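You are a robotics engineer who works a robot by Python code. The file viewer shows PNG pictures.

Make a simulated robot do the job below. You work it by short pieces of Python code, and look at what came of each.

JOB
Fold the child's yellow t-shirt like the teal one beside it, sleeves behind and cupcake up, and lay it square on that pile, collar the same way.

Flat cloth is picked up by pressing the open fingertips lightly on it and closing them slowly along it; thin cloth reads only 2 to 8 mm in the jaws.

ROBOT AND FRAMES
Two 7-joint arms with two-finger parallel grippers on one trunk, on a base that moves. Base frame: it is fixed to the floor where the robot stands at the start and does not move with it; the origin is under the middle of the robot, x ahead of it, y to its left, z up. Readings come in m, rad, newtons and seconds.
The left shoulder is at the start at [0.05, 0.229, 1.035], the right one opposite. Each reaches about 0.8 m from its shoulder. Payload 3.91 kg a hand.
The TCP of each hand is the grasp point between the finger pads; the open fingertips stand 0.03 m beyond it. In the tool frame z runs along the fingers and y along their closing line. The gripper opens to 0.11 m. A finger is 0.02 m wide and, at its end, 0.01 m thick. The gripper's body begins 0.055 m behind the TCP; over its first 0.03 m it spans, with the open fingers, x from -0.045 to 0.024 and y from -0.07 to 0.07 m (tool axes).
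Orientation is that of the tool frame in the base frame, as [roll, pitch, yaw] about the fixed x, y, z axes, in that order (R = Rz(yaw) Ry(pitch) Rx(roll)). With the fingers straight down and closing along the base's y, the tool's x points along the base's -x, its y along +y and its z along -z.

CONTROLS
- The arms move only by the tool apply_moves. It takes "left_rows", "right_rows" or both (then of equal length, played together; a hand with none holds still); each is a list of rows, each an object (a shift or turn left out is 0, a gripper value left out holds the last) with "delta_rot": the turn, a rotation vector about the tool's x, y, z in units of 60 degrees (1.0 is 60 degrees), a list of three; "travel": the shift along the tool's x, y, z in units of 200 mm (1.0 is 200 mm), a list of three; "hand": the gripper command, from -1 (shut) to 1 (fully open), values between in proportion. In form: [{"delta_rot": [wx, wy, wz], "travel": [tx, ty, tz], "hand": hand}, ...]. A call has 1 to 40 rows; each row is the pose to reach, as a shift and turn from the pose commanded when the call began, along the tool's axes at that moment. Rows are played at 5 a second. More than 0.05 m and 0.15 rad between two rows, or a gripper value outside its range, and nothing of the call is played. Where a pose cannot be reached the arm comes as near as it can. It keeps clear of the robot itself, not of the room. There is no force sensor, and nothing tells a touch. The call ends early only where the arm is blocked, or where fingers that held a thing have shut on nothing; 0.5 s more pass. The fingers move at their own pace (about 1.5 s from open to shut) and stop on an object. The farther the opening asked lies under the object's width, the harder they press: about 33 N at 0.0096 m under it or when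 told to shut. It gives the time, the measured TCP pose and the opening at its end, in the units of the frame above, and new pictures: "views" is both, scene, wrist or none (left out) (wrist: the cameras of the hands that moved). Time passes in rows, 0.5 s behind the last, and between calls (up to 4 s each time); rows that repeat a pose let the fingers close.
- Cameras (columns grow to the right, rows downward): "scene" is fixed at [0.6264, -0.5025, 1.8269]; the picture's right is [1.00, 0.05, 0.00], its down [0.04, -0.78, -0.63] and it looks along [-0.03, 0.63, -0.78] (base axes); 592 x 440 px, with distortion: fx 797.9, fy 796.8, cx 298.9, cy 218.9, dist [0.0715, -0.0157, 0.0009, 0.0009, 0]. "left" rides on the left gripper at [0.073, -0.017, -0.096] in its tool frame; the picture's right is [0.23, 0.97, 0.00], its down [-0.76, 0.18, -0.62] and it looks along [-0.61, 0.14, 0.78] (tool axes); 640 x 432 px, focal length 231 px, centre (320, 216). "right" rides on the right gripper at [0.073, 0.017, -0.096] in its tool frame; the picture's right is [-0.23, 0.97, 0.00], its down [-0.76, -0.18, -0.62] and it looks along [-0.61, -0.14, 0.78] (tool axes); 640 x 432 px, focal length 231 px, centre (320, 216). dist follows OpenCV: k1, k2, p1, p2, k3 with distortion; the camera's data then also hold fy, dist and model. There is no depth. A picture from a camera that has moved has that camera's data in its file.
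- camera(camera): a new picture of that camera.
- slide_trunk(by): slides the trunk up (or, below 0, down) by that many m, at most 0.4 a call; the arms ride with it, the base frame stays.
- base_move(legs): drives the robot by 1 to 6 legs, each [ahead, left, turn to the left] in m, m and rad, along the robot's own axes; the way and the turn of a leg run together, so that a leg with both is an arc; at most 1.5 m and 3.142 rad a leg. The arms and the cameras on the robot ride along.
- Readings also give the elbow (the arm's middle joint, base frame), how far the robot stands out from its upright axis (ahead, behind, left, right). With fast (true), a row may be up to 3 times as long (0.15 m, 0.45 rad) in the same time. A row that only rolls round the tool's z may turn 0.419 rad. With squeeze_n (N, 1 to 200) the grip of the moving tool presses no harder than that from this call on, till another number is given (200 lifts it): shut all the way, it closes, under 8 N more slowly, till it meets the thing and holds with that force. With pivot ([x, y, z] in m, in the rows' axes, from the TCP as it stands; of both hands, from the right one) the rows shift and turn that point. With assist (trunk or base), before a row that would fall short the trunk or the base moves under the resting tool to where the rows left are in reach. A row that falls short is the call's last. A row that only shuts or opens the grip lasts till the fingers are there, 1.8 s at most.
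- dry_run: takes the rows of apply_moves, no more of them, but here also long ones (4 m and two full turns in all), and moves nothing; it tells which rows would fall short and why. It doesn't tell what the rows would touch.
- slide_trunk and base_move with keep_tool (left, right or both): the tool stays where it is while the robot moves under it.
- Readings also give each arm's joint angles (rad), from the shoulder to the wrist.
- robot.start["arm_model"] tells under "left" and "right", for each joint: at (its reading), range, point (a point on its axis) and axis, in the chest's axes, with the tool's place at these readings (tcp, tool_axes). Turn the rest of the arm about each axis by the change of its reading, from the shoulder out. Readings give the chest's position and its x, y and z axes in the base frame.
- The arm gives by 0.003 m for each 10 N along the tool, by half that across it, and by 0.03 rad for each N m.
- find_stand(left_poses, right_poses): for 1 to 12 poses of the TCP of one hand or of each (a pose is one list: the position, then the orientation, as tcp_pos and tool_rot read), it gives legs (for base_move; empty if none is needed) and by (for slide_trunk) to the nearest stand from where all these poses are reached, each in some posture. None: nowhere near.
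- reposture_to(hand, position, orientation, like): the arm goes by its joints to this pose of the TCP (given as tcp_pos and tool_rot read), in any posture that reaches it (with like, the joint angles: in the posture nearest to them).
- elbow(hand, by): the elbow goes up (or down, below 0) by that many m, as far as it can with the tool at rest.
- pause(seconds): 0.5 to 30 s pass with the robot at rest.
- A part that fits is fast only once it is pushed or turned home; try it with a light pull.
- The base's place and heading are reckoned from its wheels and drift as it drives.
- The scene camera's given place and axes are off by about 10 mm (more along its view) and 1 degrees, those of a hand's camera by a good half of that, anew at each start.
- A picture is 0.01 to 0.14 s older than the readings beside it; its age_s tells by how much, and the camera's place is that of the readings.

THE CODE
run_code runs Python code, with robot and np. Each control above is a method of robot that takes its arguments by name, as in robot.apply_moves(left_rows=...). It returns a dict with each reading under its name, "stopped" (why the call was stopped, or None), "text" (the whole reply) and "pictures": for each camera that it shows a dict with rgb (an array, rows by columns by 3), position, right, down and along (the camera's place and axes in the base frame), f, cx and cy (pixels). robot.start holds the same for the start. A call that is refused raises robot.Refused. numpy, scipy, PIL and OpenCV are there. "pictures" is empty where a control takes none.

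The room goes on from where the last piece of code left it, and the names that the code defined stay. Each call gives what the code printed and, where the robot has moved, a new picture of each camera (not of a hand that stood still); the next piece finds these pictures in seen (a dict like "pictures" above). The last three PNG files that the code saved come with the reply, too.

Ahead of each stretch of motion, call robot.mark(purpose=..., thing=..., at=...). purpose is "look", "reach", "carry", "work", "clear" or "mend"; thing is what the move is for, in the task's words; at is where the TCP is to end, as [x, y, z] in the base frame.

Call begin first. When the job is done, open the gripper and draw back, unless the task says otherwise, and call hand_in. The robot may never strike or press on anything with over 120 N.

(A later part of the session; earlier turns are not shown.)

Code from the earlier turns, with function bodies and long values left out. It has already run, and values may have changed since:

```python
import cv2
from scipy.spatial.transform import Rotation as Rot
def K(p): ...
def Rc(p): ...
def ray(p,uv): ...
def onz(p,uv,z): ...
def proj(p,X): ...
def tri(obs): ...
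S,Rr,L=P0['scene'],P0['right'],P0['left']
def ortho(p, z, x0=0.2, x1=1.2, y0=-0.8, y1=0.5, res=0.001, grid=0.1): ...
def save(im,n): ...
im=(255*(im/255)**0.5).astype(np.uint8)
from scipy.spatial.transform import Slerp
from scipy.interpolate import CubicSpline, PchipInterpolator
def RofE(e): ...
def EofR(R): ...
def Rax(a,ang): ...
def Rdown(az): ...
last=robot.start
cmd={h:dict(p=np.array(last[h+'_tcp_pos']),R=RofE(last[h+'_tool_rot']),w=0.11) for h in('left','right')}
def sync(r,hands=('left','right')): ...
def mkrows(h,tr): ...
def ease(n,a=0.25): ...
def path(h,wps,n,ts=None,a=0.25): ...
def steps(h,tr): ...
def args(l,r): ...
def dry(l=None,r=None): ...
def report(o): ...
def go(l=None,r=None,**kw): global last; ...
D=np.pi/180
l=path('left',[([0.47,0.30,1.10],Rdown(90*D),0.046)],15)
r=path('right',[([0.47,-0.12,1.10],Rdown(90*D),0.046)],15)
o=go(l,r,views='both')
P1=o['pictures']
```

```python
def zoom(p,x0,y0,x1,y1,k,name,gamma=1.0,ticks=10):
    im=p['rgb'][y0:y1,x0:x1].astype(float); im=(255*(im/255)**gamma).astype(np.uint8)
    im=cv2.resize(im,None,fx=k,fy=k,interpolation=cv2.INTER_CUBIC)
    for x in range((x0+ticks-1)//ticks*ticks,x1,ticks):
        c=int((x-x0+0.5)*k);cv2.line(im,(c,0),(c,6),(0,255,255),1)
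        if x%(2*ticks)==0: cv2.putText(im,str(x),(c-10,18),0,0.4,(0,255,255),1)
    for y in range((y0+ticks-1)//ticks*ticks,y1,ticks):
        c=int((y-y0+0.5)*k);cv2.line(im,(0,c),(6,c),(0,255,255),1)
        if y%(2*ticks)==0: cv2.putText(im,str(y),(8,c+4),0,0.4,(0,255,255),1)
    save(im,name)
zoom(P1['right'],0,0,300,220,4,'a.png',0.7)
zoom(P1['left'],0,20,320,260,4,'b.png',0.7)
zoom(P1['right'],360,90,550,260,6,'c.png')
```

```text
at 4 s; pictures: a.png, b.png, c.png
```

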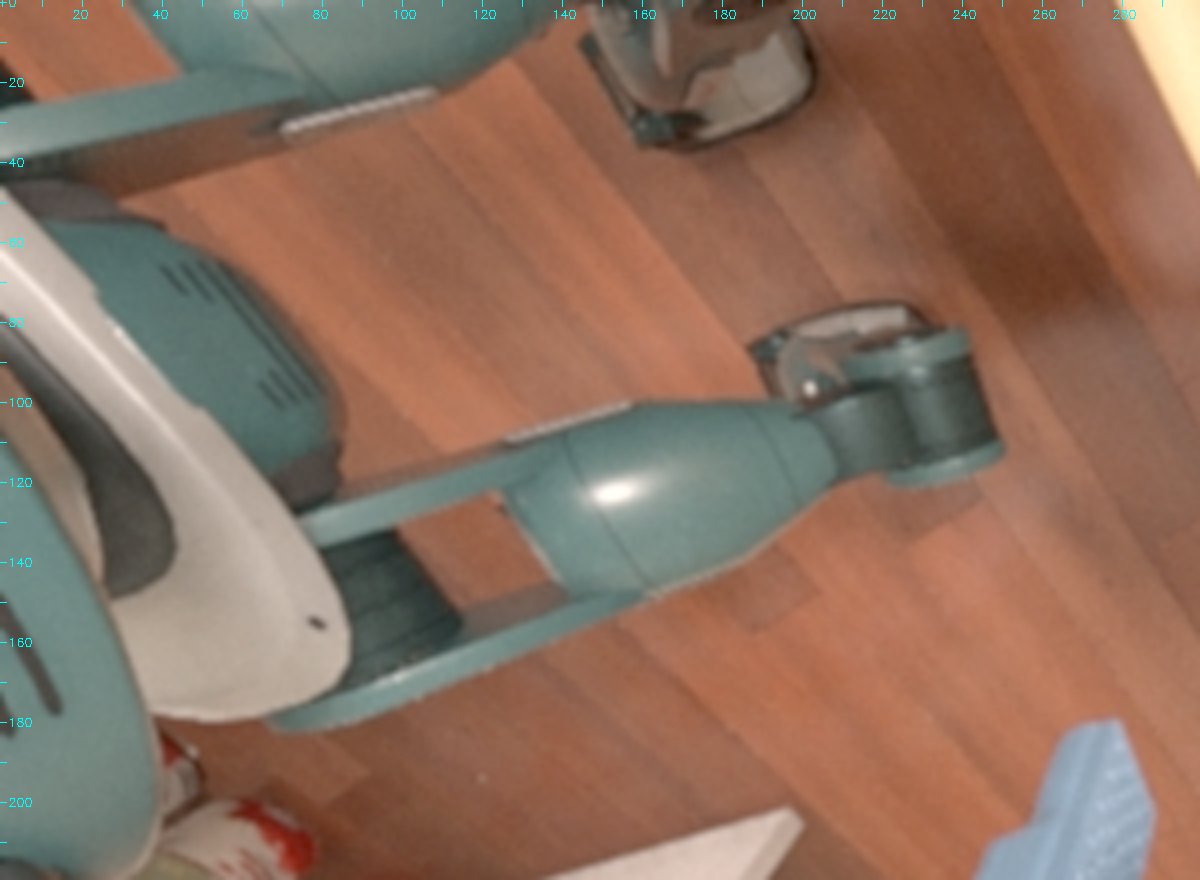

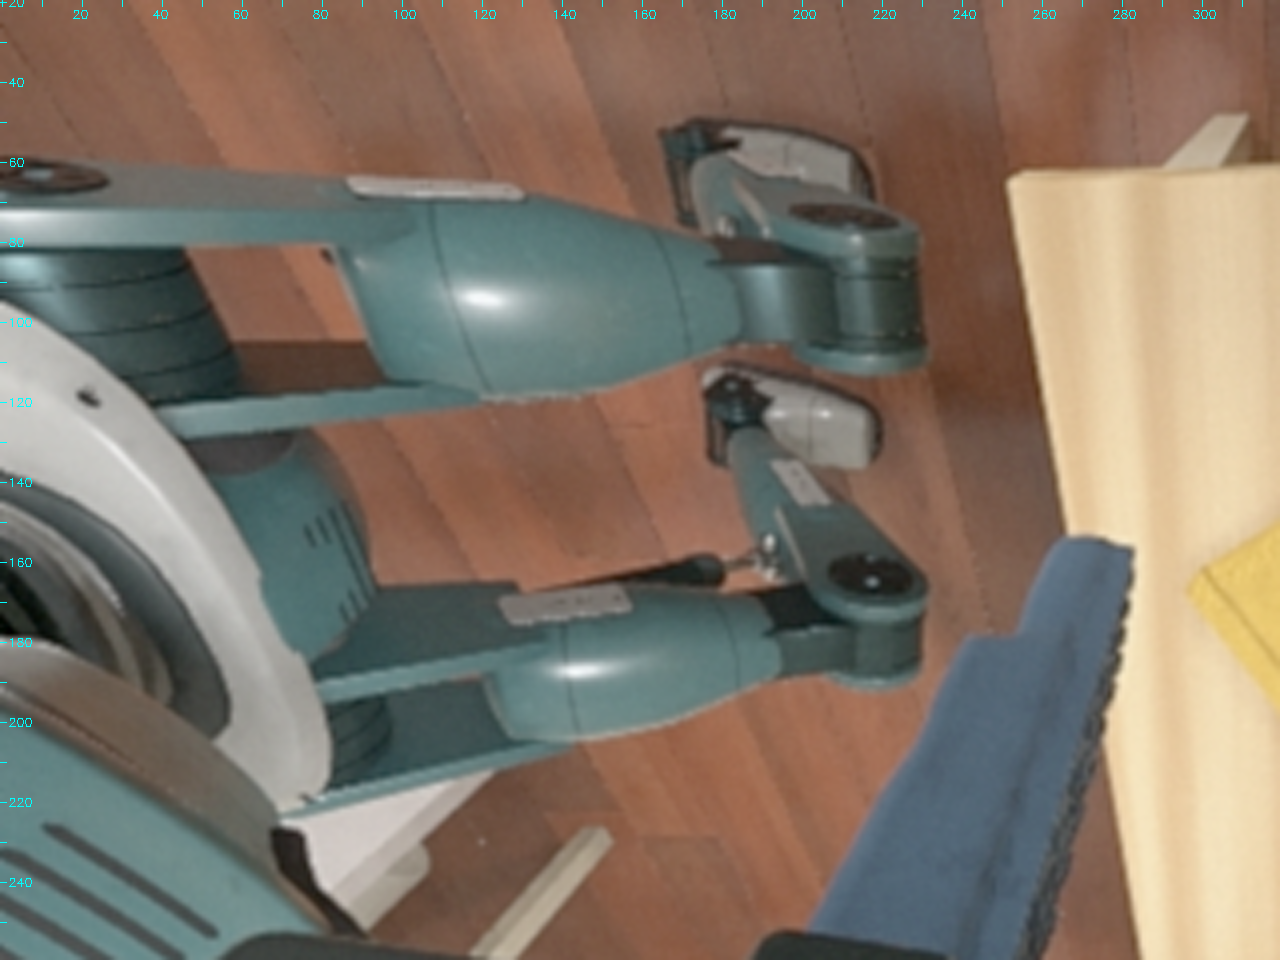

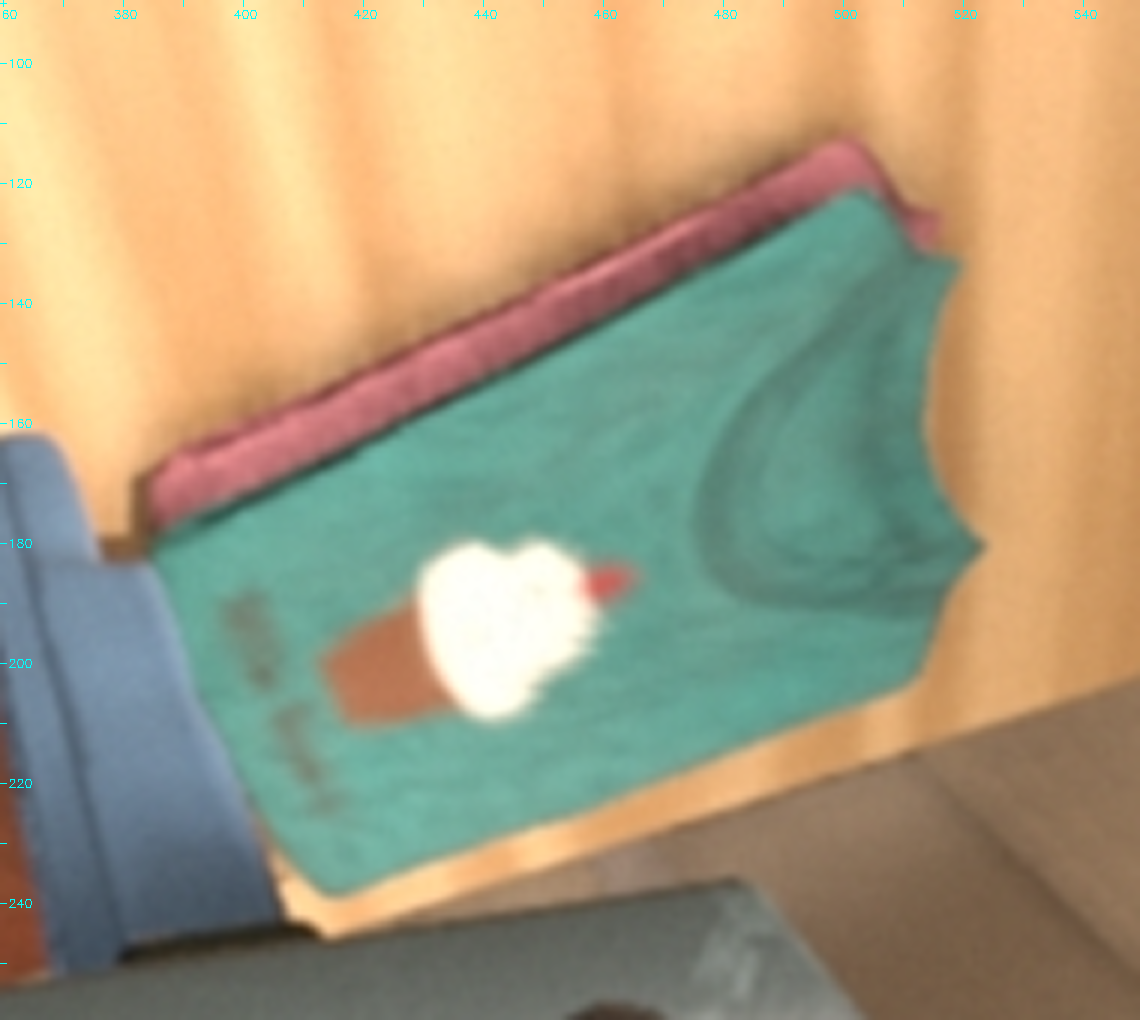

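```python
R1,L1,S1=P1['right'],P1['left'],P1['scene']
print('knee front',*tri([(R1,(245,100)),(L1,(229,180))]))
print('knee hub',*tri([(R1,(225,85)),(L1,(217,164))]))
print('plate',*tri([(R1,(141,105)),(L1,(141,170))]))
print('waist hole R',onz(R1,(79,155),0.75),onz(L1,(22,118),0.75), *tri([(R1,(79,155)),(L1,(76,219))]))
print('waist notch',*tri([(R1,(50,101)),(L1,(74,183))]),*tri([(R1,(23,72)),(L1,(65,163))]))
print('pelvis',*tri([(R1,(58,78)),(L1,(84,152))]))
print('teal cherry',*tri([(R1,(460.5,186.5)),(Rr,(251,254))]))
print('teal FL corner',*tri([(R1,(503,120.5)),(Rr,(300.5,259))]))
print('pink NL',*tri([(R1,(385,168)),(Rr,(252,199))]))
print('hem',*tri([(R1,(428,81)),(Rr,(323,213.5)),(L,(50,152)),(L1,(342,278))]))
save(ortho(R1,0.84,0.45,0.95,-0.55,-0.05,0.0005,0.05),'a.png')
save(ortho(L1,0.812,0.3,1.1,-0.3,0.5,0.0008,0.1),'b.png')
```

```text
knee front [ 0.2089 -0.157   0.3948] [np.float64(0.007412748412014445), np.float64(0.007412748412014488)]
knee hub [ 0.1609 -0.1052  0.3799] [np.float64(0.0078095413765961585), np.float64(0.007809541376596163)]
plate [-0.0143 -0.0862  0.5395] [np.float64(0.007281849220533282), np.float64(0.007281849220533249)]
waist hole R [-0.0357 -0.1262  0.75  ] [-0.06    0.1235  0.75  ] [-0.0607 -0.1291  0.7408] [np.float64(0.009181653303675657), np.float64(0.009181653303675728)]
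waist notch [-0.0436 -0.0302  0.7208] [np.float64(0.008414181860613618), np.float64(0.00841418186061375)] [-0.0473  0.0191  0.7175] [np.float64(0.0067323542598815055), np.float64(0.006732354259881542)]
pelvis [-0.0722  0.0047  0.6384] [np.float64(0.006116536054559038), np.float64(0.006116536054558851)]
teal cherry [ 0.6792 -0.3091  0.8384] [np.float64(0.004556976453312211), np.float64(0.004556976453312161)]
teal FL corner [ 0.7331 -0.2103  0.8263] [np.float64(0.003947242461758248), np.float64(0.003947242461758268)]
pink NL [ 0.5567 -0.2595  0.8105] [np.float64(0.0031732533063363873), np.float64(0.003173253306336452)]
hem [ 0.6242 -0.1341  0.8067] [np.float64(0.004825492046131562), np.float64(0.005999468968120354), np.float64(0.01005772844017734), np.float64(0.005464505159751199)]
at 4 s; pictures: a.png, b.png
```

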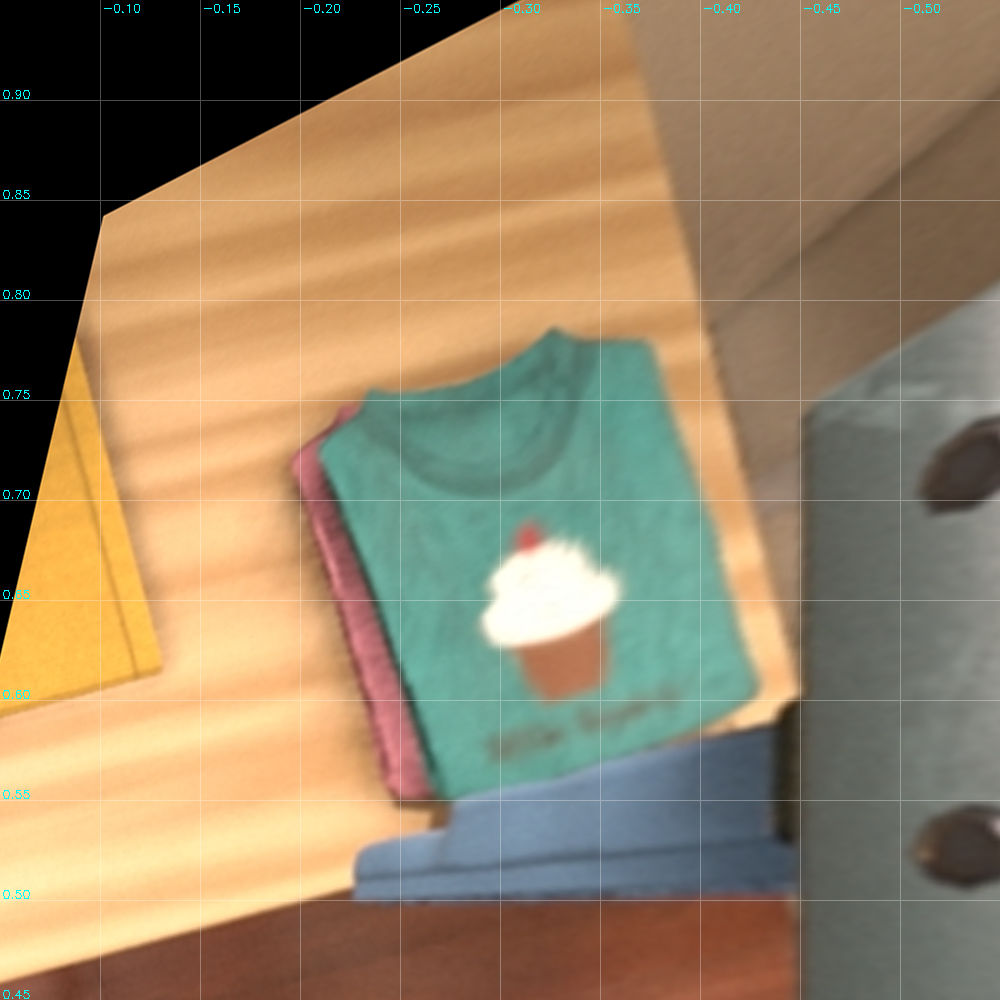

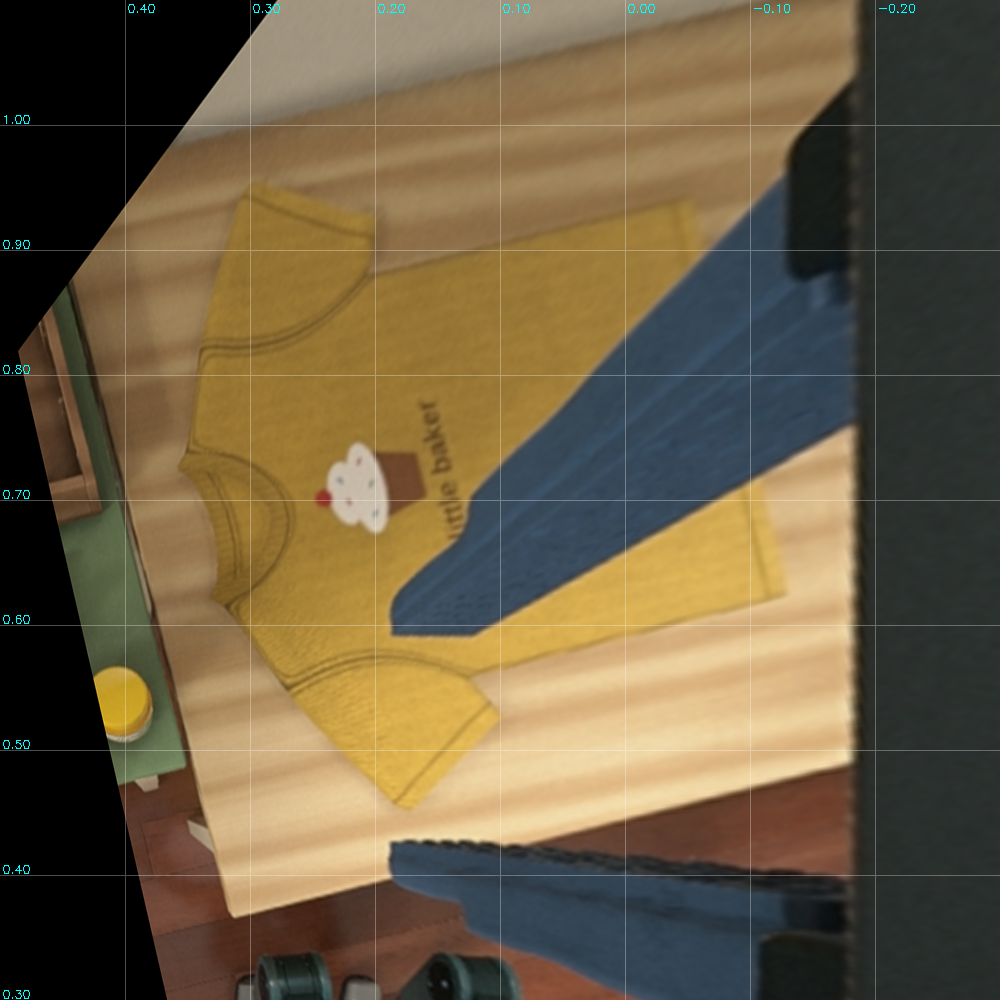

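```python
from scipy.optimize import least_squares
def patch(p,X,half=0.03,res=0.001):
    return ortho(p,X[2],X[0]-half,X[0]+half-1e-9,X[1]-half,X[1]+half-1e-9,res,0)
views={'S':S1,'R0':Rr,'L0':L,'R1':R1,'L1':L1}
feat={'cherry':(0.699,0.235),'cupbase':(0.717,0.15),'colN':(0.619,0.322),'colF':(0.724,0.347),'slNT':(0.452,0.168),'slNB':(0.525,0.092),'pitN':(0.558,0.112),'shN':(0.547,0.26),'shF':(0.817,0.33),'slFT':(0.95,0.287),'slFB':(0.922,0.19),'hemN':(0.62,-0.132),'hemF':(0.936,-0.052),'corner':(0.362,0.305)}
rows_=[]
for k,p in views.items():
    rows_.append(np.hstack([cv2.resize(patch(p,np.array([*xy,0.81]),0.035),(100,100)) for xy in feat.values()]))
save(np.vstack(rows_),'a.png')
```

```text
at 4 s; pictures: a.png
```

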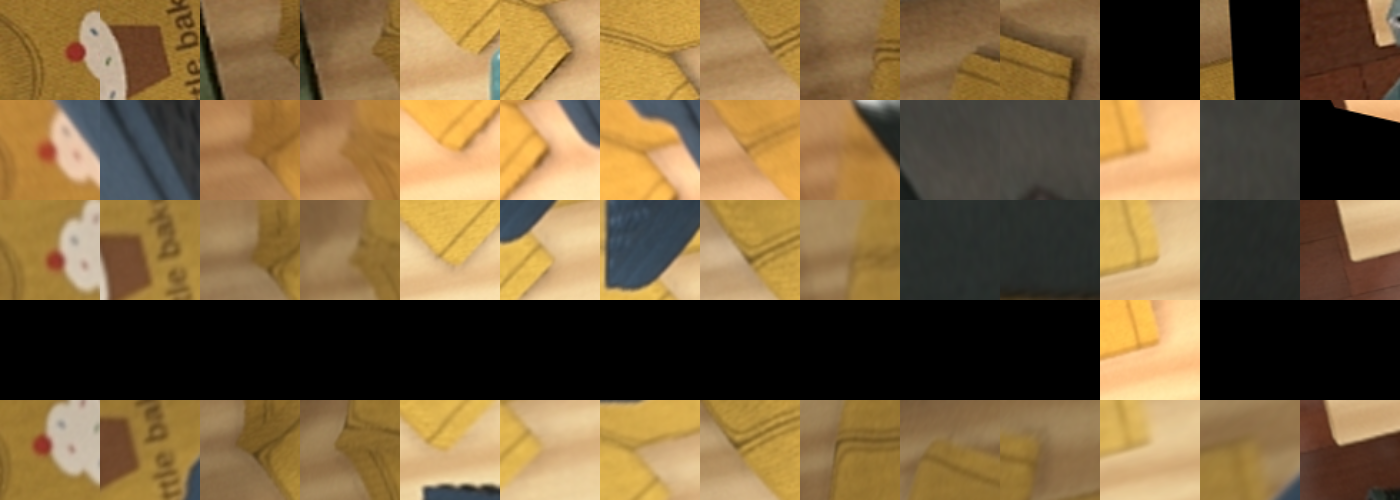

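```python
def fe(im):
    f=np.log(im.astype(np.float32)+10)
    a=f[...,1]-f[...,2]; b=f.mean(2); c=f[...,0]-f[...,1]
    g=lambda x,s:cv2.GaussianBlur(x,(0,0),s)
    return np.dstack([g(a,2.5),0.7*(g(b,2.5)-g(b,12)),g(c,2.5)])
def match(pref,Xref,p,Xg,th=0.014,sh=0.04,res=0.0005):
    T=fe(patch(pref,Xref,th+0.005,res))[10:-10,10:-10];I=fe(patch(p,Xg,sh,res))
    m=cv2.matchTemplate(I,T,cv2.TM_CCOEFF_NORMED);_,sc,_,loc=cv2.minMaxLoc(m)
    X=np.array([Xg[0]+sh-th-loc[1]*res,Xg[1]+sh-th-loc[0]*res,Xg[2]])
    return X,sc
# reference points read off the patch sheet (pixel in the 100 px tile, 0.7 mm each)
refs={'cherry':('S',(75,52)),'cupbase':('L0',(45,62)),'colN':('L1',(42,40)),'colF':('L1',(37,40)),'slNT':('L1',(45,49)),'slNB':('L1',(42,45)),'pitN':('L1',(40,48)),'shN':('L1',(40,45)),'shF':('L1',(37,40)),'slFT':('L1',(27,40)),'slFB':('L1',(35,35)),'hemN':('R1',(58,42)),'hemF':('L1',(55,42)),'corner':('L1',(38,44))}
use={'cherry':'S R0 L0 L1','cupbase':'S L0 L1','colN':'S R0 L0 L1','colF':'S R0 L0 L1','slNT':'S R0 L0 L1','slNB':'S R0 L0 L1','pitN':'S R0 L1','shN':'S R0 L0 L1','shF':'S L0 L1','slFT':'S L1','slFB':'S L1','hemN':'R0 L0 R1 L1','hemF':'L1','corner':'S L0 L1'}
obs=[];tiles={}
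for k,xy in feat.items():
    rv,(c,r_)=refs[k];Xr=np.array([xy[0]+0.035-r_*0.0007,xy[1]+0.035-c*0.0007,0.81])
    for vn in use[k].split():
        pv=S if vn=='S' else views[vn]
        X,sc=(Xr,1) if vn==rv else match(views[rv],Xr,pv,np.array([*xy,0.81]))
        obs.append((k,vn,proj(pv,X)[0],sc));t=cv2.resize(patch(pv,X,0.025),(100,100));cv2.drawMarker(t,(50,50),(0,0,255),0,8);cv2.putText(t,f'{sc:.2f}',(2,12),0,0.4,(0,255,255));tiles[k,vn]=t
save(np.vstack([np.hstack([tiles.get((k,vn),np.zeros((100,100,3),np.uint8)) for k in feat]) for vn in views]),'a.png')
```

```text
at 4 s; pictures: a.png
```

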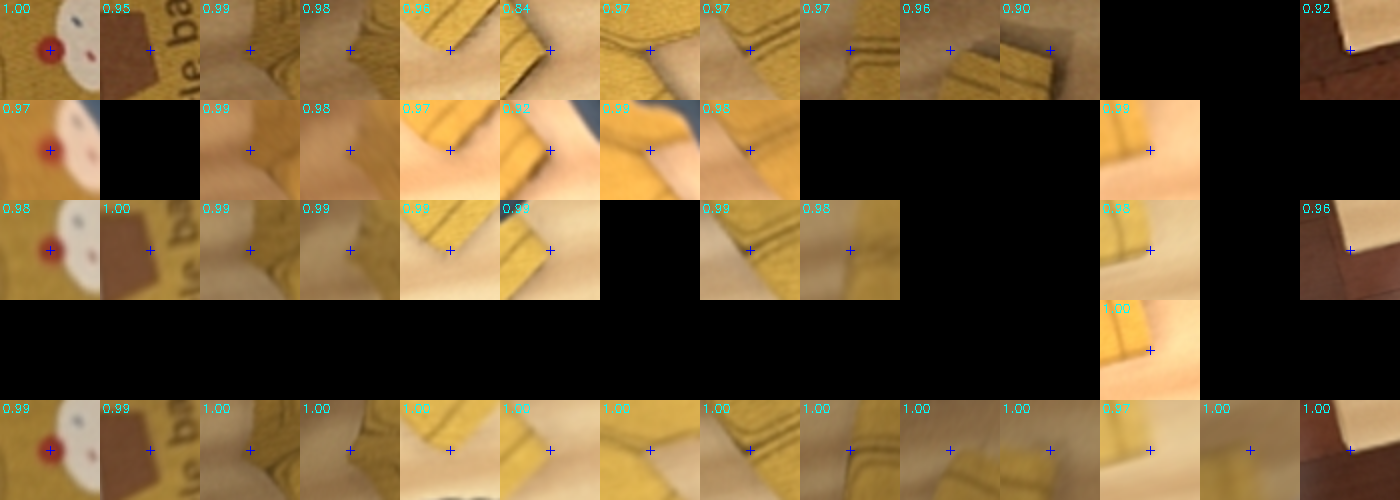

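```python
def adj(p,d):
    q=dict(p);R=Rc(p);q['position']=np.array(p['position'])+R@d[:3];R2=R@Rot.from_rotvec(d[3:]).as_matrix()
    q['right'],q['down'],q['along']=R2.T;return q
vcam={'S':'scene','R0':'right','R1':'right','L0':'left','L1':'left'}
extra=[('tcherry','R1',np.array([460.5,186.5]),1),('tcherry','R0',np.array([251.2,254]),1),('tblNR','R0',np.array([160,223.5]),1)]
def BA(views,vcam,obs,zprior,odo={},verbose=True,zs=0.806):
    names=sorted({o[0] for o in obs});vs=list(views);cams=['scene','left','right'];gs=sorted(set(odo.values()))
    X0=[]
    for n in names:
        o=[x for x in obs if x[0]==n][0];X0.append(onz(views[o[1]],o[2],zs+zprior.get(n,(0,0))[0]))
    x0=np.r_[np.zeros(18),np.zeros(6*len(vs)),np.zeros(3*len(gs)),zs,np.ravel(X0)]
    def unpack(x):
        m={c:x[6*i:6*i+6] for i,c in enumerate(cams)};k=18
        e={v:x[k+6*i:k+6*i+6] for i,v in enumerate(vs)};k+=6*len(vs)
        g={v:x[k+3*i:k+3*i+3] for i,v in enumerate(gs)};k+=3*len(gs)
        return m,e,g,x[k],dict(zip(names,x[k+1:].reshape(-1,3)))
    def cam(v,m,e,g):
        q=adj(views[v],m[vcam[v]]+e[v])
        if v in odo:
            d=g[odo[v]];Rz=Rax([0,0,1],d[2]);q['position']=Rz@q['position']+[d[0],d[1],0]
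            for a in('right','down','along'):q[a]=Rz@q[a]
        return q
    def res(x,split=False):
        m,e,g,z,X=unpack(x);r=[];ro=[]
        for v in vs:
            oo=[o for o in obs if o[1]==v]
            if oo:
                d=proj(cam(v,m,e,g),np.array([X[o[0]] for o in oo]))-np.array([o[2] for o in oo]);r.append(d.ravel()/0.6);ro+=[(o[0],v,dd) for o,dd in zip(oo,d)]
            r.append(e[v]/(np.r_[[0.0015]*3,[0.003]*3] if vcam[v]!='scene' else 1e-5))
        r.append(m['scene']/np.r_[0.008,0.008,0.016,[0.012]*3])
        for c in cams[1:]: r.append(m[c]/np.r_[[0.004]*3,[0.008]*3])
        for k in gs: r.append(g[k]/[0.02,0.02,0.03])
        for n in names:
            dz,s=zprior.get(n,(0,0.001));r.append([(X[n][2]-z-dz)/s])
        return ro if split else np.concatenate(r)
    s=least_squares(res,x0,x_scale=0.01,loss='soft_l1',f_scale=2)
    m,e,g,z,X=unpack(s.x);C=np.linalg.pinv(s.jac.T@s.jac);k=18+6*len(vs)+3*len(gs)
    if verbose:
        print('z',z,'+-',C[k,k]**.5,'cost',s.cost,'n',len(obs));print(m);print(g)
        for o in res(s.x,True):
            if np.abs(o[2]).max()>1.2: print('  res',o)
    return m,{v:cam(v,m,e,g) for v in vs},z,X,g
zp={'tcherry':(0.03,0.05),'corner':(-0.002,0.002),'tblNR':(-0.002,0.002),'slFT':(0.002,0.003),'slFB':(0.002,0.003),'slNT':(0.002,0.003),'slNB':(0.002,0.003)}
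mount,cv_,zt,XP,_=BA(views,vcam,obs+extra,zp)
for k,v in XP.items(): print(k,v)
```

```text
z 0.8032049330785076 +- 0.0048054565461614395 cost 12.62236442018861 n 48
{'scene': array([ 0.006 , -0.0047,  0.003 ,  0.0037, -0.0025, -0.0048]), 'left': array([-0.0012,  0.0027,  0.0095,  0.0004,  0.0005, -0.0036]), 'right': array([ 0.0006,  0.0002, -0.0035,  0.0016, -0.0137, -0.0003])}
{}
cherry [0.701  0.2342 0.8037]
colF [0.7292 0.3487 0.8034]
colN [0.625  0.3201 0.8034]
corner [0.3642 0.3039 0.7992]
cupbase [0.7189 0.1558 0.8036]
hemF [ 0.9397 -0.0608  0.8032]
hemN [ 0.6247 -0.1375  0.8033]
pitN [0.559  0.1095 0.8027]
shF [0.8221 0.3317 0.8032]
shN [0.5499 0.2591 0.8034]
slFB [0.9273 0.1943 0.8045]
slFT [0.9526 0.2968 0.8051]
slNB [0.5287 0.09   0.8033]
slNT [0.4522 0.1632 0.8029]
tblNR [ 0.5709 -0.495   0.8012]
tcherry [ 0.679  -0.3164  0.8334]
at 4 s; pictures: none, as the robot has not moved
```

```python
TH=13.7*D;O=np.array([0.3642,0.3039,0]);RT=Rax([0,0,1],TH);U,V,Z=RT.T
def T2B(u,v,z): return O+RT@np.array([u,v,z])
def B2T(X): return (np.array(X)-O)@RT
def cal(p,c):
    return adj(p,mount[c])
def toT(p):
    q=dict(p);q['position']=B2T(p['position'])
    for a in('right','down','along'): q[a]=np.array(p[a])@RT
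    return q
for k,v in XP.items(): print(k,B2T(v))
R1c=toT(cv_['R1'])
for n,uv in dict(FL=(503,120.5),colL=(519.5,133.5),colR=(523,180.5),FR=(512,202.5),NR=(415,239),NL=(385,180.5),cherry=(460.5,186.5)).items(): print(n,onz(R1c,uv,0.831))
save(ortho(R1c,0.832,-0.05,0.35,-0.9,-0.5,0.0005,0.05),'a.png')
save(ortho(toT(cv_['S']),0.803,-0.05,0.7,-0.6,0.15,0.001,0.05),'b.png')
print(B2T([0,0,0]))
```

```text
cherry [ 0.3107 -0.1475  0.8037]
colF [ 0.3652 -0.0429  0.8034]
colN [ 0.2572 -0.0461  0.8034]
corner [-0.      0.      0.7992]
cupbase [ 0.3095 -0.2279  0.8036]
hemF [ 0.4728 -0.4907  0.8032]
hemN [ 0.1486 -0.4906  0.8033]
pitN [ 0.1433 -0.235   0.8027]
shF [ 0.4514 -0.0814  0.8032]
shN [ 0.1698 -0.0875  0.8034]
slFB [ 0.5212 -0.2399  0.8045]
slFT [ 0.57   -0.1463  0.8051]
slNB [ 0.1091 -0.2468  0.8033]
slNT [ 0.0522 -0.1576  0.8029]
tblNR [ 0.0116 -0.8252  0.8012]
tcherry [ 0.159  -0.6772  0.8334]
FL [ 0.231  -0.5864  0.831 ]
colL [ 0.2532 -0.6197  0.831 ]
colR [ 0.2597 -0.7165  0.831 ]
FR [ 0.2421 -0.7611  0.831 ]
NR [ 0.0554 -0.7751  0.831 ]
NL [ 0.0415 -0.6056  0.831 ]
cherry [ 0.1597 -0.6796  0.831 ]
[-0.4258 -0.209   0.    ]
at 4 s; pictures: a.png, b.png
```

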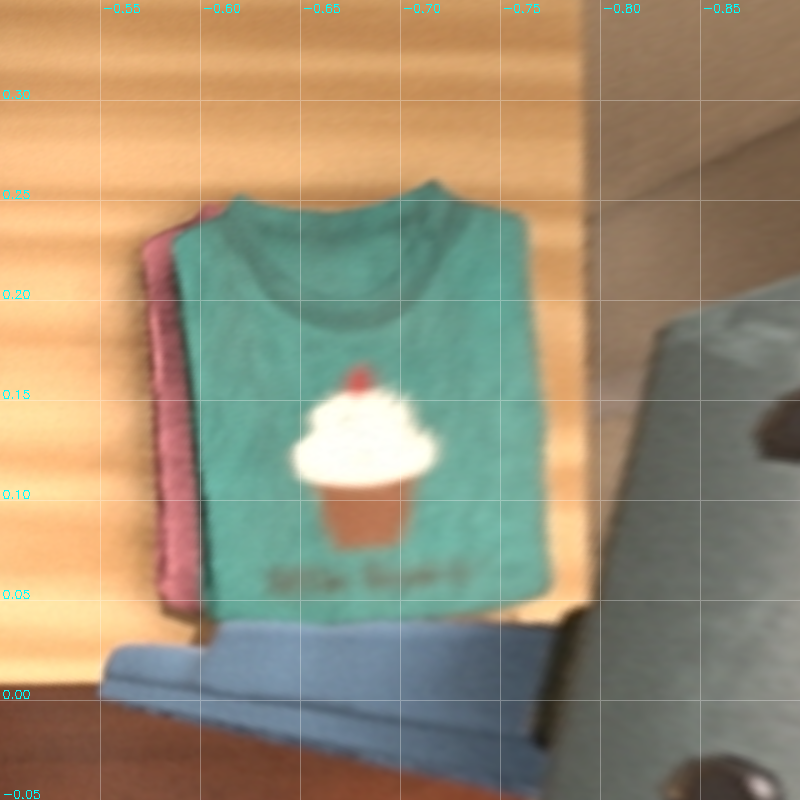

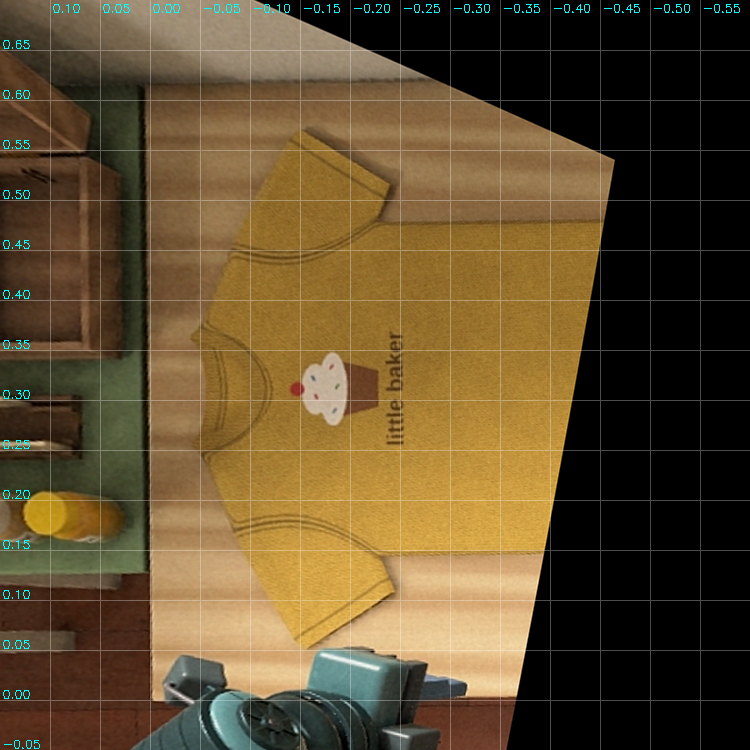

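```python
def Rt(az=90,lean=0,side=0):
    # table frame: camera side toward az; lean>0: fingers point toward +u; side>0: fingers point toward +v
    return Rax([1,0,0],side*D)@Rax([0,1,0],-lean*D)@Rdown(az*D)
def emu(h,poses,su,sv,dz,hd=0):
    Rb=Rax([0,0,1],hd*D)
    return [(Rb.T@(np.array(p)-[su,sv,dz]),Rb.T@R,None) for p,R in poses]
def seq(v,u2,v2):
    return [([0.403,v,0.90],Rt()),([0.403,v,0.83],Rt()),([0.42,v,1.0],Rt(lean=10)),([0.48,v,1.19],Rt(lean=30)),([0.30,v,1.0],Rt(lean=30)),([0.10,v,0.84],Rt(lean=30)),([0.09,v,0.90],Rt(lean=20)),([u2,v2,0.9],Rt()),([u2,v2,0.83],Rt()),([0.56-u2,v2,0.84],Rt(lean=20))]
for su,sv,dz in [(-0.19,-0.31,0),(-0.19,-0.31,0.1),(-0.19,-0.31,0.17),(-0.21,-0.31,0.1)]:
    o=robot.dry_run(**args(emu('left',seq(-0.078,0.43,-0.16),su,sv,dz),emu('right',seq(-0.472,0.34,-0.47),su,sv,dz)))
    print(su,sv,dz,o['text'])
```

```text
-0.19 -0.31 0 left hand would fall short: row 1, 2, 3, 4, 5, 6, 7, 8, 9, 10 (row 1: joint 1, 2 at its end (1 is at the shoulder); short by 0.049 m and 0.0 rad; the last pose is in reach with the trunk moved by 0.05 m; with assist the robot looks for a place from which the rows are in reach)
right hand would fall short: row 4, 6, 7 (row 4: joint 4 at its end (1 is at the shoulder); short by 0.014 m and 0.017 rad; another posture of the arm reaches the last pose; with assist the robot looks for a place from which the rows are in reach)
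-0.19 -0.31 0.1 left hand would fall short: row 1, 2, 3, 4, 6, 7, 8, 9, 10 (row 1: joint 1, 2 at its end (1 is at the shoulder); short by 0.084 m and 0.0 rad; another posture of the arm reaches the last pose; with assist the robot looks for a place from which the rows are in reach)
right hand would fall short: row 6, 7 (row 6: joint 4 at its end (1 is at the shoulder); short by 0.065 m and 0.0 rad; another posture of the arm reaches the last pose; with assist the robot looks for a place from which the rows are in reach)
-0.19 -0.31 0.17 left hand would fall short: row 1, 2, 3, 4, 6, 7, 8, 9, 10 (row 1: joint 1, 2 at its end (1 is at the shoulder); short by 0.124 m and 0.0 rad; another posture of the arm reaches the last pose; with assist the robot looks for a place from which the rows are in reach)
right hand would fall short: row 7 (row 7: joint 4 at its end (1 is at the shoulder); short by 0.017 m and 0.052 rad; another posture of the arm reaches the last pose; with assist the robot looks for a place from which the rows are in reach)
-0.21 -0.31 0.1 left hand would fall short: row 1, 2, 3, 4, 5, 6, 7, 8, 9, 10 (row 1: joint 1, 2 at its end (1 is at the shoulder); short by 0.107 m and 0.0 rad; another posture of the arm reaches the last pose; with assist the robot looks for a place from which the rows are in reach)
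right hand would fall short: row 6, 7 (row 6: joint 4 at its end (1 is at the shoulder); short by 0.022 m and 0.0 rad; another posture of the arm reaches the last pose; with assist the robot looks for a place from which the rows are in reach)
at 4 s; pictures: scene
```

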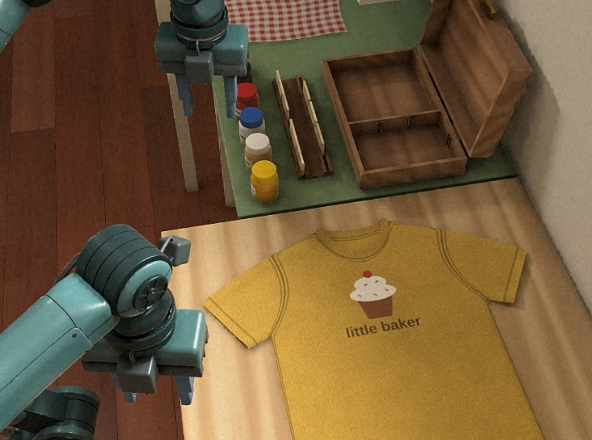

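```python
AM=robot.start['arm_model']
def rod(a,t):
    K_=np.array([[0,-a[2],a[1]],[a[2],0,-a[0]],[-a[1],a[0],0]]);return np.eye(3)+np.sin(t)*K_+(1-np.cos(t))*K_@K_
AX={h:np.array(AM[h]['axis'])/np.linalg.norm(AM[h]['axis'],axis=1)[:,None] for h in AM}
def fk(h,q):
    m=AM[h];R=np.eye(3);t=np.zeros(3);pts=[];axs=[]
    for i in range(7):
        a=AX[h][i];p=np.array(m['point'][i]);pts.append(R@p+t);axs.append(R@a)
        Ri=rod(a,q[i]-m['at'][i]);t=R@(p-Ri@p)+t;R=R@Ri
    return R@np.array(m['tcp'])+t,R@np.array(m['tool_axes']).T,np.array(pts),np.array(axs)
for h in AM: print(h,fk(h,last[h+'_joint angles'])[0]+[0,0,1.035],last[h+'_tcp_pos'])
RNG=np.array(AM['left']['range'])
def ik(h,p,R,q0,it=60,ew=0.0):
    q=np.array(q0,float)
    for k in range(it):
        pp,RR,pts,axs=fk(h,q);e=np.r_[p-pp,0.3*Rot.from_matrix(R@RR.T).as_rotvec()]
        J=np.vstack([np.cross(axs,pp-pts).T,0.3*axs.T]);Jp=J.T@np.linalg.inv(J@J.T+1e-4*np.eye(6))
        g=np.maximum(0,0.35-(q-RNG[:,0]))-np.maximum(0,0.35-(RNG[:,1]-q))
        dq=Jp@e+(np.eye(7)-np.linalg.pinv(J)@J)@g*0.5
        dq*=min(1,0.3/np.abs(dq).max());q=np.clip(q+dq,RNG[:,0],RNG[:,1])
        if np.abs(dq).max()<1e-3:break
    return q,np.linalg.norm(e),pts
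def trace(h,poses,q0,su,sv,dz,hd=0,n=6,pr=True):
    E=emu(h,poses,su,sv,dz,hd);q=np.array(q0,float);worst=0
    pp,RR,_,_=fk(h,q);prev=(pp+[0,0,1.035],RR)
    for (p,R,_),(pt,_) in zip(E,poses):
        sl=Slerp([0,1],Rot.from_matrix([prev[1],R]))
        for s in np.linspace(0,1,n+1)[1:]:
            q,e,pts=ik(h,prev[0]+(p-prev[0])*s-[0,0,1.035],sl(s).as_matrix(),q)
        prev=(p,R);mg=np.minimum(q-RNG[:,0],RNG[:,1]-q)
        if pr: print(h[0],np.round(pt,2),'e%.3f'%e,np.round(q,2),'min margin %.2f j%d'%(mg.min(),mg.argmin()+1),'elbow',np.round(Rax([0,0,1],hd*D)@pts[3]+[su,sv,dz+1.035],2))
    return q
qL=[2.385,0.777,-2.0,1.375,2.093,-1.847,-1.028];qR=last['right_joint angles']
print(fk('left',qL)[0])
for dz in (0.0,0.1):
    trace('left',seq(-0.078,0.43,-0.16),qL,-0.19,-0.31,dz);trace('right',seq(-0.472,0.34,-0.47),qR,-0.19,-0.31,dz);print()
```

```text
left [0.4696 0.2994 1.0998] [0.4699, 0.2997, 1.0996]
right [ 0.4693 -0.1197  1.1001] [0.4696, -0.1199, 1.0999]
[0.4695 0.2985 0.0664]
l [ 0.4  -0.08  0.9 ] e0.000 [ 1.98  0.44 -2.22  1.07  2.12 -1.38 -1.12] min margin 0.35 j3 elbow [0.13 0.04 1.14]
l [ 0.4  -0.08  0.83] e0.000 [ 1.85  0.44 -2.22  1.08  2.06 -1.26 -1.1 ] min margin 0.35 j3 elbow [0.14 0.04 1.1 ]
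l [ 0.42 -0.08  1.  ] e0.000 [ 2.13  0.45 -2.15  1.05  2.08 -1.41 -1.11] min margin 0.41 j3 elbow [0.11 0.04 1.18]
l [ 0.48 -0.08  1.19] e0.003 [ 2.14  0.04 -2.06  0.08  2.06 -1.57 -1.54] min margin 0.05 j4 elbow [ 0.12 -0.07  1.2 ]
l [ 0.3  -0.08  1.  ] e1.092 [ 2.97  2.57  1.95  0.03  1.54 -1.39 -3.  ] min margin 0.00 j1 elbow [-0.18  0.07  0.77]
l [ 0.1  -0.08  0.84] e0.849 [ 2.97  2.57  2.18  0.03  1.56 -1.31 -3.  ] min margin 0.00 j1 elbow [-0.18  0.07  0.77]
l [ 0.09 -0.08  0.9 ] e0.827 [ 2.97  2.57  2.3   0.03  1.55 -1.24 -3.  ] min margin 0.00 j1 elbow [-0.17  0.08  0.77]
l [ 0.43 -0.16  0.9 ] e1.056 [ 2.97  2.57  2.3   0.03  1.5  -1.18 -3.  ] min margin 0.00 j1 elbow [-0.17  0.08  0.77]
l [ 0.43 -0.16  0.83] e1.025 [ 2.97  2.57  2.32  0.03  1.5  -1.17 -3.  ] min margin 0.00 j1 elbow [-0.17  0.08  0.77]
l [ 0.13 -0.16  0.84] e0.842 [ 2.97  2.57  2.33  0.03  1.55 -1.21 -3.  ] min margin 0.00 j1 elbow [-0.17  0.08  0.77]
r [ 0.4  -0.47  0.9 ] e0.000 [ 1.9   0.33 -2.06  1.04 -1.11  1.43 -0.98] min margin 0.51 j3 elbow [ 0.15 -0.62  1.12]
r [ 0.4  -0.47  0.83] e0.000 [ 1.8   0.33 -2.1   1.05 -1.15  1.3  -0.96] min margin 0.47 j3 elbow [ 0.15 -0.62  1.09]
r [ 0.42 -0.47  1.  ] e0.000 [ 2.06  0.33 -2.02  1.01 -1.13  1.45 -0.98] min margin 0.54 j3 elbow [ 0.13 -0.62  1.17]
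r [ 0.48 -0.47  1.19] e0.009 [ 2.12 -0.1  -1.96  0.03 -1.17  1.59 -1.45] min margin 0.00 j4 elbow [ 0.12 -0.53  1.2 ]
r [ 0.3  -0.47  1.  ] e0.136 [ 0.99 -0.4   0.16  1.97  2.37  2.01 -2.03] min margin 0.00 j2 elbow [ 0.11 -0.42  0.89]
r [ 0.1  -0.47  0.84] e0.081 [-0.14 -0.39 -0.37  2.51  2.53  2.01 -1.83] min margin 0.00 j4 elbow [-0.16 -0.41  0.75]
r [ 0.09 -0.47  0.9 ] e0.300 [ 0.48 -0.4  -0.37  2.51  1.5   2.01 -2.62] min margin 0.00 j2 elbow [ 0.01 -0.41  0.79]
r [ 0.34 -0.47  0.9 ] e0.158 [ 1.1  -0.4   0.56  1.48  2.1   2.01 -2.08] min margin 0.00 j2 elbow [ 0.13 -0.43  0.92]
r [ 0.34 -0.47  0.83] e0.068 [ 0.87 -0.4   0.33  1.44  2.48  2.01 -1.86] min margin 0.00 j2 elbow [ 0.09 -0.42  0.86]
r [ 0.22 -0.47  0.84] e0.083 [ 0.38 -0.4  -0.03  2.24  2.56  2.01 -1.9 ] min margin 0.00 j2 elbow [-0.01 -0.42  0.78]

l [ 0.4  -0.08  0.9 ] e0.000 [ 1.79  0.44 -2.21  1.07  2.04 -1.21 -1.09] min margin 0.35 j3 elbow [0.14 0.04 1.19]
l [ 0.4  -0.08  0.83] e0.000 [ 1.65  0.41 -2.22  1.    2.   -1.11 -1.11] min margin 0.35 j3 elbow [0.15 0.03 1.15]
l [ 0.42 -0.08  1.  ] e0.000 [ 1.99  0.5  -2.18  1.18  1.98 -1.22 -1.03] min margin 0.38 j3 elbow [0.12 0.05 1.24]
l [ 0.48 -0.08  1.19] e0.000 [ 2.17  0.39 -2.09  0.88  1.95 -1.26 -1.16] min margin 0.48 j3 elbow [0.11 0.02 1.29]
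l [ 0.3  -0.08  1.  ] e0.000 [ 2.19  0.91 -2.22  2.07  1.33 -1.04 -0.37] min margin 0.35 j3 elbow [0.03 0.15 1.24]
l [ 0.1  -0.08  0.84] e0.059 [ 1.45  1.23 -2.22  2.51  0.32 -1.29  0.12] min margin 0.00 j4 elbow [-0.02  0.21  1.11]
l [ 0.09 -0.08  0.9 ] e0.093 [ 1.72  1.32 -2.06  2.51  0.91 -1.35 -0.09] min margin 0.00 j4 elbow [-0.05  0.21  1.14]
l [ 0.43 -0.16  0.9 ] e0.000 [ 1.59  0.24 -1.83  0.8   1.76 -1.4  -1.03] min margin 0.60 j6 elbow [ 0.17 -0.02  1.14]
l [ 0.43 -0.16  0.83] e0.000 [ 1.47  0.2  -1.85  0.7   1.74 -1.3  -1.08] min margin 0.60 j2 elbow [ 0.17 -0.04  1.1 ]
l [ 0.13 -0.16  0.84] e0.000 [ 1.63  0.73 -2.16  2.44  0.8  -1.28  0.32] min margin 0.08 j4 elbow [0.1  0.11 1.14]
r [ 0.4  -0.47  0.9 ] e0.000 [ 1.74  0.33 -2.1   1.04 -1.18  1.26 -0.96] min margin 0.47 j3 elbow [ 0.16 -0.62  1.18]
r [ 0.4  -0.47  0.83] e0.000 [ 1.61  0.29 -2.12  0.96 -1.21  1.15 -0.98] min margin 0.44 j3 elbow [ 0.16 -0.61  1.13]
r [ 0.42 -0.47  1.  ] e0.000 [ 1.93  0.38 -2.07  1.15 -1.22  1.26 -0.9 ] min margin 0.49 j3 elbow [ 0.14 -0.64  1.23]
r [ 0.48 -0.47  1.19] e0.000 [ 2.13  0.26 -1.99  0.84 -1.26  1.3  -1.04] min margin 0.58 j3 elbow [ 0.12 -0.6   1.29]
r [ 0.3  -0.47  1.  ] e0.000 [ 2.2   0.67 -2.22  2.04 -1.78  1.02 -0.16] min margin 0.35 j3 elbow [ 0.07 -0.72  1.27]
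r [ 0.1  -0.47  0.84] e0.036 [ 1.52  0.75 -2.25  2.51 -2.71  1.48  0.49] min margin 0.00 j4 elbow [ 0.1  -0.74  1.11]
r [ 0.09 -0.47  0.9 ] e0.069 [ 1.78  0.83 -2.09  2.51 -2.18  1.38  0.34] min margin 0.00 j4 elbow [ 0.08 -0.76  1.17]
r [ 0.34 -0.47  0.9 ] e0.000 [ 1.72  0.52 -1.95  1.43 -1.39  1.29 -0.71] min margin 0.61 j3 elbow [ 0.14 -0.68  1.17]
r [ 0.34 -0.47  0.83] e0.000 [ 1.6   0.48 -2.    1.37 -1.45  1.17 -0.71] min margin 0.57 j3 elbow [ 0.14 -0.67  1.13]
r [ 0.22 -0.47  0.84] e0.000 [ 1.72  0.72 -2.17  2.15 -2.16  1.08  0.06] min margin 0.36 j4 elbow [ 0.1  -0.73  1.16]
at 4 s; pictures: none, as the robot has not moved
```

```python
tgt=np.array([0.51,0.25,1.10])
q,e,_=ik('left',tgt-[0,0,1.035],Rdown(90*D),[2.2,0.55,-1.9,1.3,2.1,-1.75,-0.9]);print(q,e)
robot.mark(purpose="reach",thing="yellow t-shirt",at=tgt.tolist())
try:
    o=robot.reposture_to(hand='left',position=tgt.tolist(),orientation=EofR(Rdown(90*D)).tolist(),like=q.tolist());last=o
    cmd['left']['p']=tgt;cmd['left']['R']=Rdown(90*D);report(o);print(o['text'])
except robot.Refused as ex: print('refused',ex)
```

```text
[ 2.426   0.5264 -2.2342  1.1981  2.2814 -1.711  -1.0972] 3.6444186312749565e-07
stopped None clock 10.7 chest [-0.0, 0.0001, 1.0347]
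left [0.5101 0.2501 1.0997] err mm [ 0.1  0.1 -0.3] rot [-0.002  -0.0006  0.0052] w 0.047 q [2.367, 0.562, -2.114, 1.197, 2.199, -1.759, -1.054] elbow [0.247, 0.3802, 1.2221]
right [ 0.4694 -0.1198  1.1   ] err mm [-0.6  0.2  0. ] rot [ 0.002  -0.0004  0.0022] w 0.047 q [2.314, 0.412, -1.888, 1.342, -0.918, 1.737, -0.696] elbow [0.2691, -0.336, 1.2281]
clock: 10.7
left_tcp_pos: [0.5101, 0.2501, 1.0997]
left_tool_rot: [3.141, 0.002, 1.576]
left_gripper_width: 0.047
left_joint angles: [2.367, 0.562, -2.114, 1.197, 2.199, -1.759, -1.054]
left_elbow: [0.247, 0.3802, 1.2221]
right_tcp_pos: [0.4694, -0.1198, 1.1]
right_tool_rot: [-3.142, -0.002, 1.573]
right_gripper_width: 0.047
right_joint angles: [2.314, 0.412, -1.888, 1.342, -0.918, 1.737, -0.696]
right_elbow: [0.2691, -0.336, 1.2281]
trunk travel left (down, up): [-0.255, 0.248]
robot x, y, heading: [0.0027, 0.001, -0.003]
stands out: [0.56, 0.3, 0.45, 0.41]
chest position: [-0.0, 0.0001, 1.0347]
chest axes: [[1.0, 0.0, 0.0], [0.0, 1.0, -0.0001], [0.0, 0.0001, 1.0]]
at 11 s; pictures: scene, left
```

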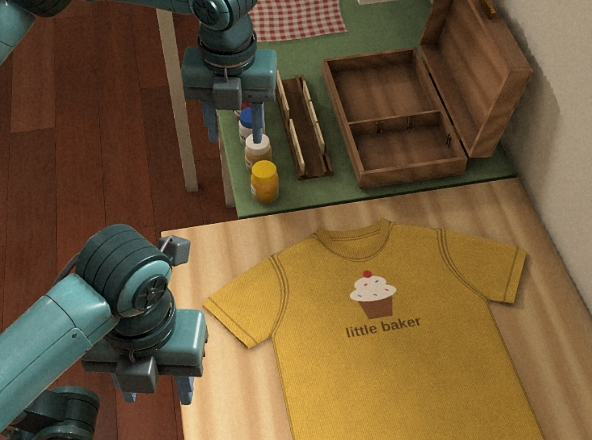

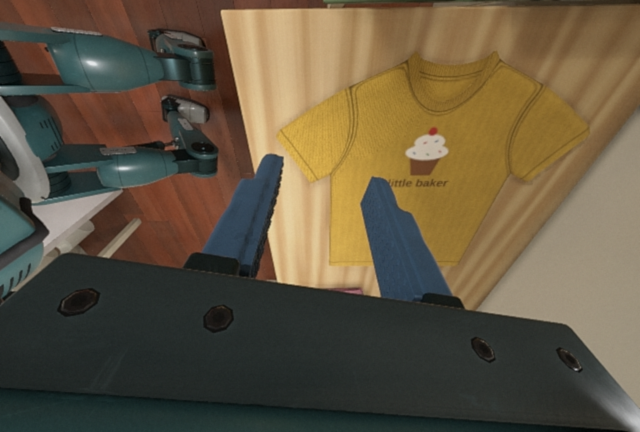

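```python
P2=dict(seen)
def seq2(v):
    return [([0.403,v,0.90],Rt()),([0.403,v,0.825],Rt()),([0.403,v,0.92],Rt(lean=5))]+[(np.array(p)-[0,0,0.2],R) for p,R in [([0.46,v,1.19],Rt(lean=25)),([0.37,v,1.11],Rt(lean=25)),([0.27,v,1.01],Rt(lean=25)),([0.17,v,0.91],Rt(lean=22)),([0.08,v,0.835],Rt(lean=20)),([0.07,v,0.89],Rt(lean=15))]]
for su,sv in [(-0.205,-0.30),(-0.19,-0.30),(-0.22,-0.29)]:
    o=robot.dry_run(**args(emu('left',seq2(-0.078),su,sv,0),emu('right',seq2(-0.472),su,sv,0)))
    print(su,sv,o['text'])
trace('left',seq2(-0.078),last['left_joint angles'],-0.205,-0.3,0);trace('right',seq2(-0.472),qR,-0.205,-0.3,0)
```

```text
-0.205 -0.3 every row is in reach
-0.19 -0.3 every row is in reach
-0.22 -0.29 every row is in reach
l [ 0.4  -0.08  0.9 ] e0.000 [ 1.94  0.37 -2.22  0.95  2.15 -1.4  -1.16] min margin 0.35 j3 elbow [0.12 0.03 1.13]
l [ 0.4  -0.08  0.82] e0.000 [ 1.82  0.38 -2.22  0.97  2.09 -1.27 -1.14] min margin 0.35 j3 elbow [0.13 0.03 1.09]
l [ 0.4  -0.08  0.92] e0.000 [ 2.    0.42 -2.2   1.06  2.09 -1.34 -1.1 ] min margin 0.37 j3 elbow [0.11 0.04 1.15]
l [ 0.46 -0.08  0.99] e0.000 [ 2.09  0.41 -2.19  1.04  1.96 -1.12 -1.06] min margin 0.38 j3 elbow [0.1  0.04 1.17]
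l [ 0.37 -0.08  0.91] e0.000 [ 2.12  0.67 -2.22  1.63  1.64 -0.99 -0.66] min margin 0.35 j3 elbow [0.07 0.11 1.16]
l [ 0.27 -0.08  0.81] e0.000 [ 1.95  0.87 -2.22  2.06  1.17 -0.99 -0.25] min margin 0.35 j3 elbow [0.05 0.16 1.1 ]
l [ 0.17 -0.08  0.71] e0.000 [ 1.61  0.98 -2.22  2.27  0.73 -1.06  0.02] min margin 0.24 j4 elbow [0.03 0.18 1.03]
l [ 0.08 -0.08  0.64] e0.000 [ 1.23  1.01 -2.22  2.32  0.33 -1.14  0.2 ] min margin 0.19 j4 elbow [0.01 0.18 0.96]
l [ 0.07 -0.08  0.69] e0.000 [ 1.4   1.09 -2.19  2.47  0.6  -1.2   0.08] min margin 0.04 j4 elbow [-0.   0.2  1. ]
r [ 0.4  -0.47  0.9 ] e0.000 [ 1.88  0.3  -2.06  0.93 -1.1   1.45 -1.05] min margin 0.51 j3 elbow [ 0.13 -0.61  1.12]
r [ 0.4  -0.47  0.82] e0.000 [ 1.76  0.31 -2.09  0.95 -1.14  1.32 -1.03] min margin 0.47 j3 elbow [ 0.14 -0.61  1.08]
r [ 0.4  -0.47  0.92] e0.000 [ 1.94  0.35 -2.06  1.04 -1.14  1.38 -0.99] min margin 0.50 j3 elbow [ 0.13 -0.62  1.13]
r [ 0.46 -0.47  0.99] e0.000 [ 2.03  0.34 -2.06  1.02 -1.28  1.18 -0.96] min margin 0.50 j3 elbow [ 0.12 -0.62  1.16]
r [ 0.37 -0.47  0.91] e0.000 [ 2.11  0.55 -2.2   1.61 -1.49  0.99 -0.55] min margin 0.37 j3 elbow [ 0.09 -0.68  1.17]
r [ 0.27 -0.47  0.81] e0.000 [ 1.96  0.7  -2.22  2.04 -1.96  1.   -0.1 ] min margin 0.35 j3 elbow [ 0.08 -0.72  1.12]
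r [ 0.17 -0.47  0.71] e0.000 [ 1.62  0.77 -2.22  2.25 -2.39  1.12  0.19] min margin 0.26 j4 elbow [ 0.08 -0.73  1.03]
r [ 0.08 -0.47  0.64] e0.000 [ 1.26  0.77 -2.24  2.3  -2.76  1.24  0.36] min margin 0.10 j5 elbow [ 0.06 -0.73  0.95]
r [ 0.07 -0.47  0.69] e0.000 [ 1.42  0.83 -2.19  2.45 -2.5   1.28  0.29] min margin 0.07 j4 elbow [ 0.06 -0.75  0.99]
at 11 s; pictures: scene
```

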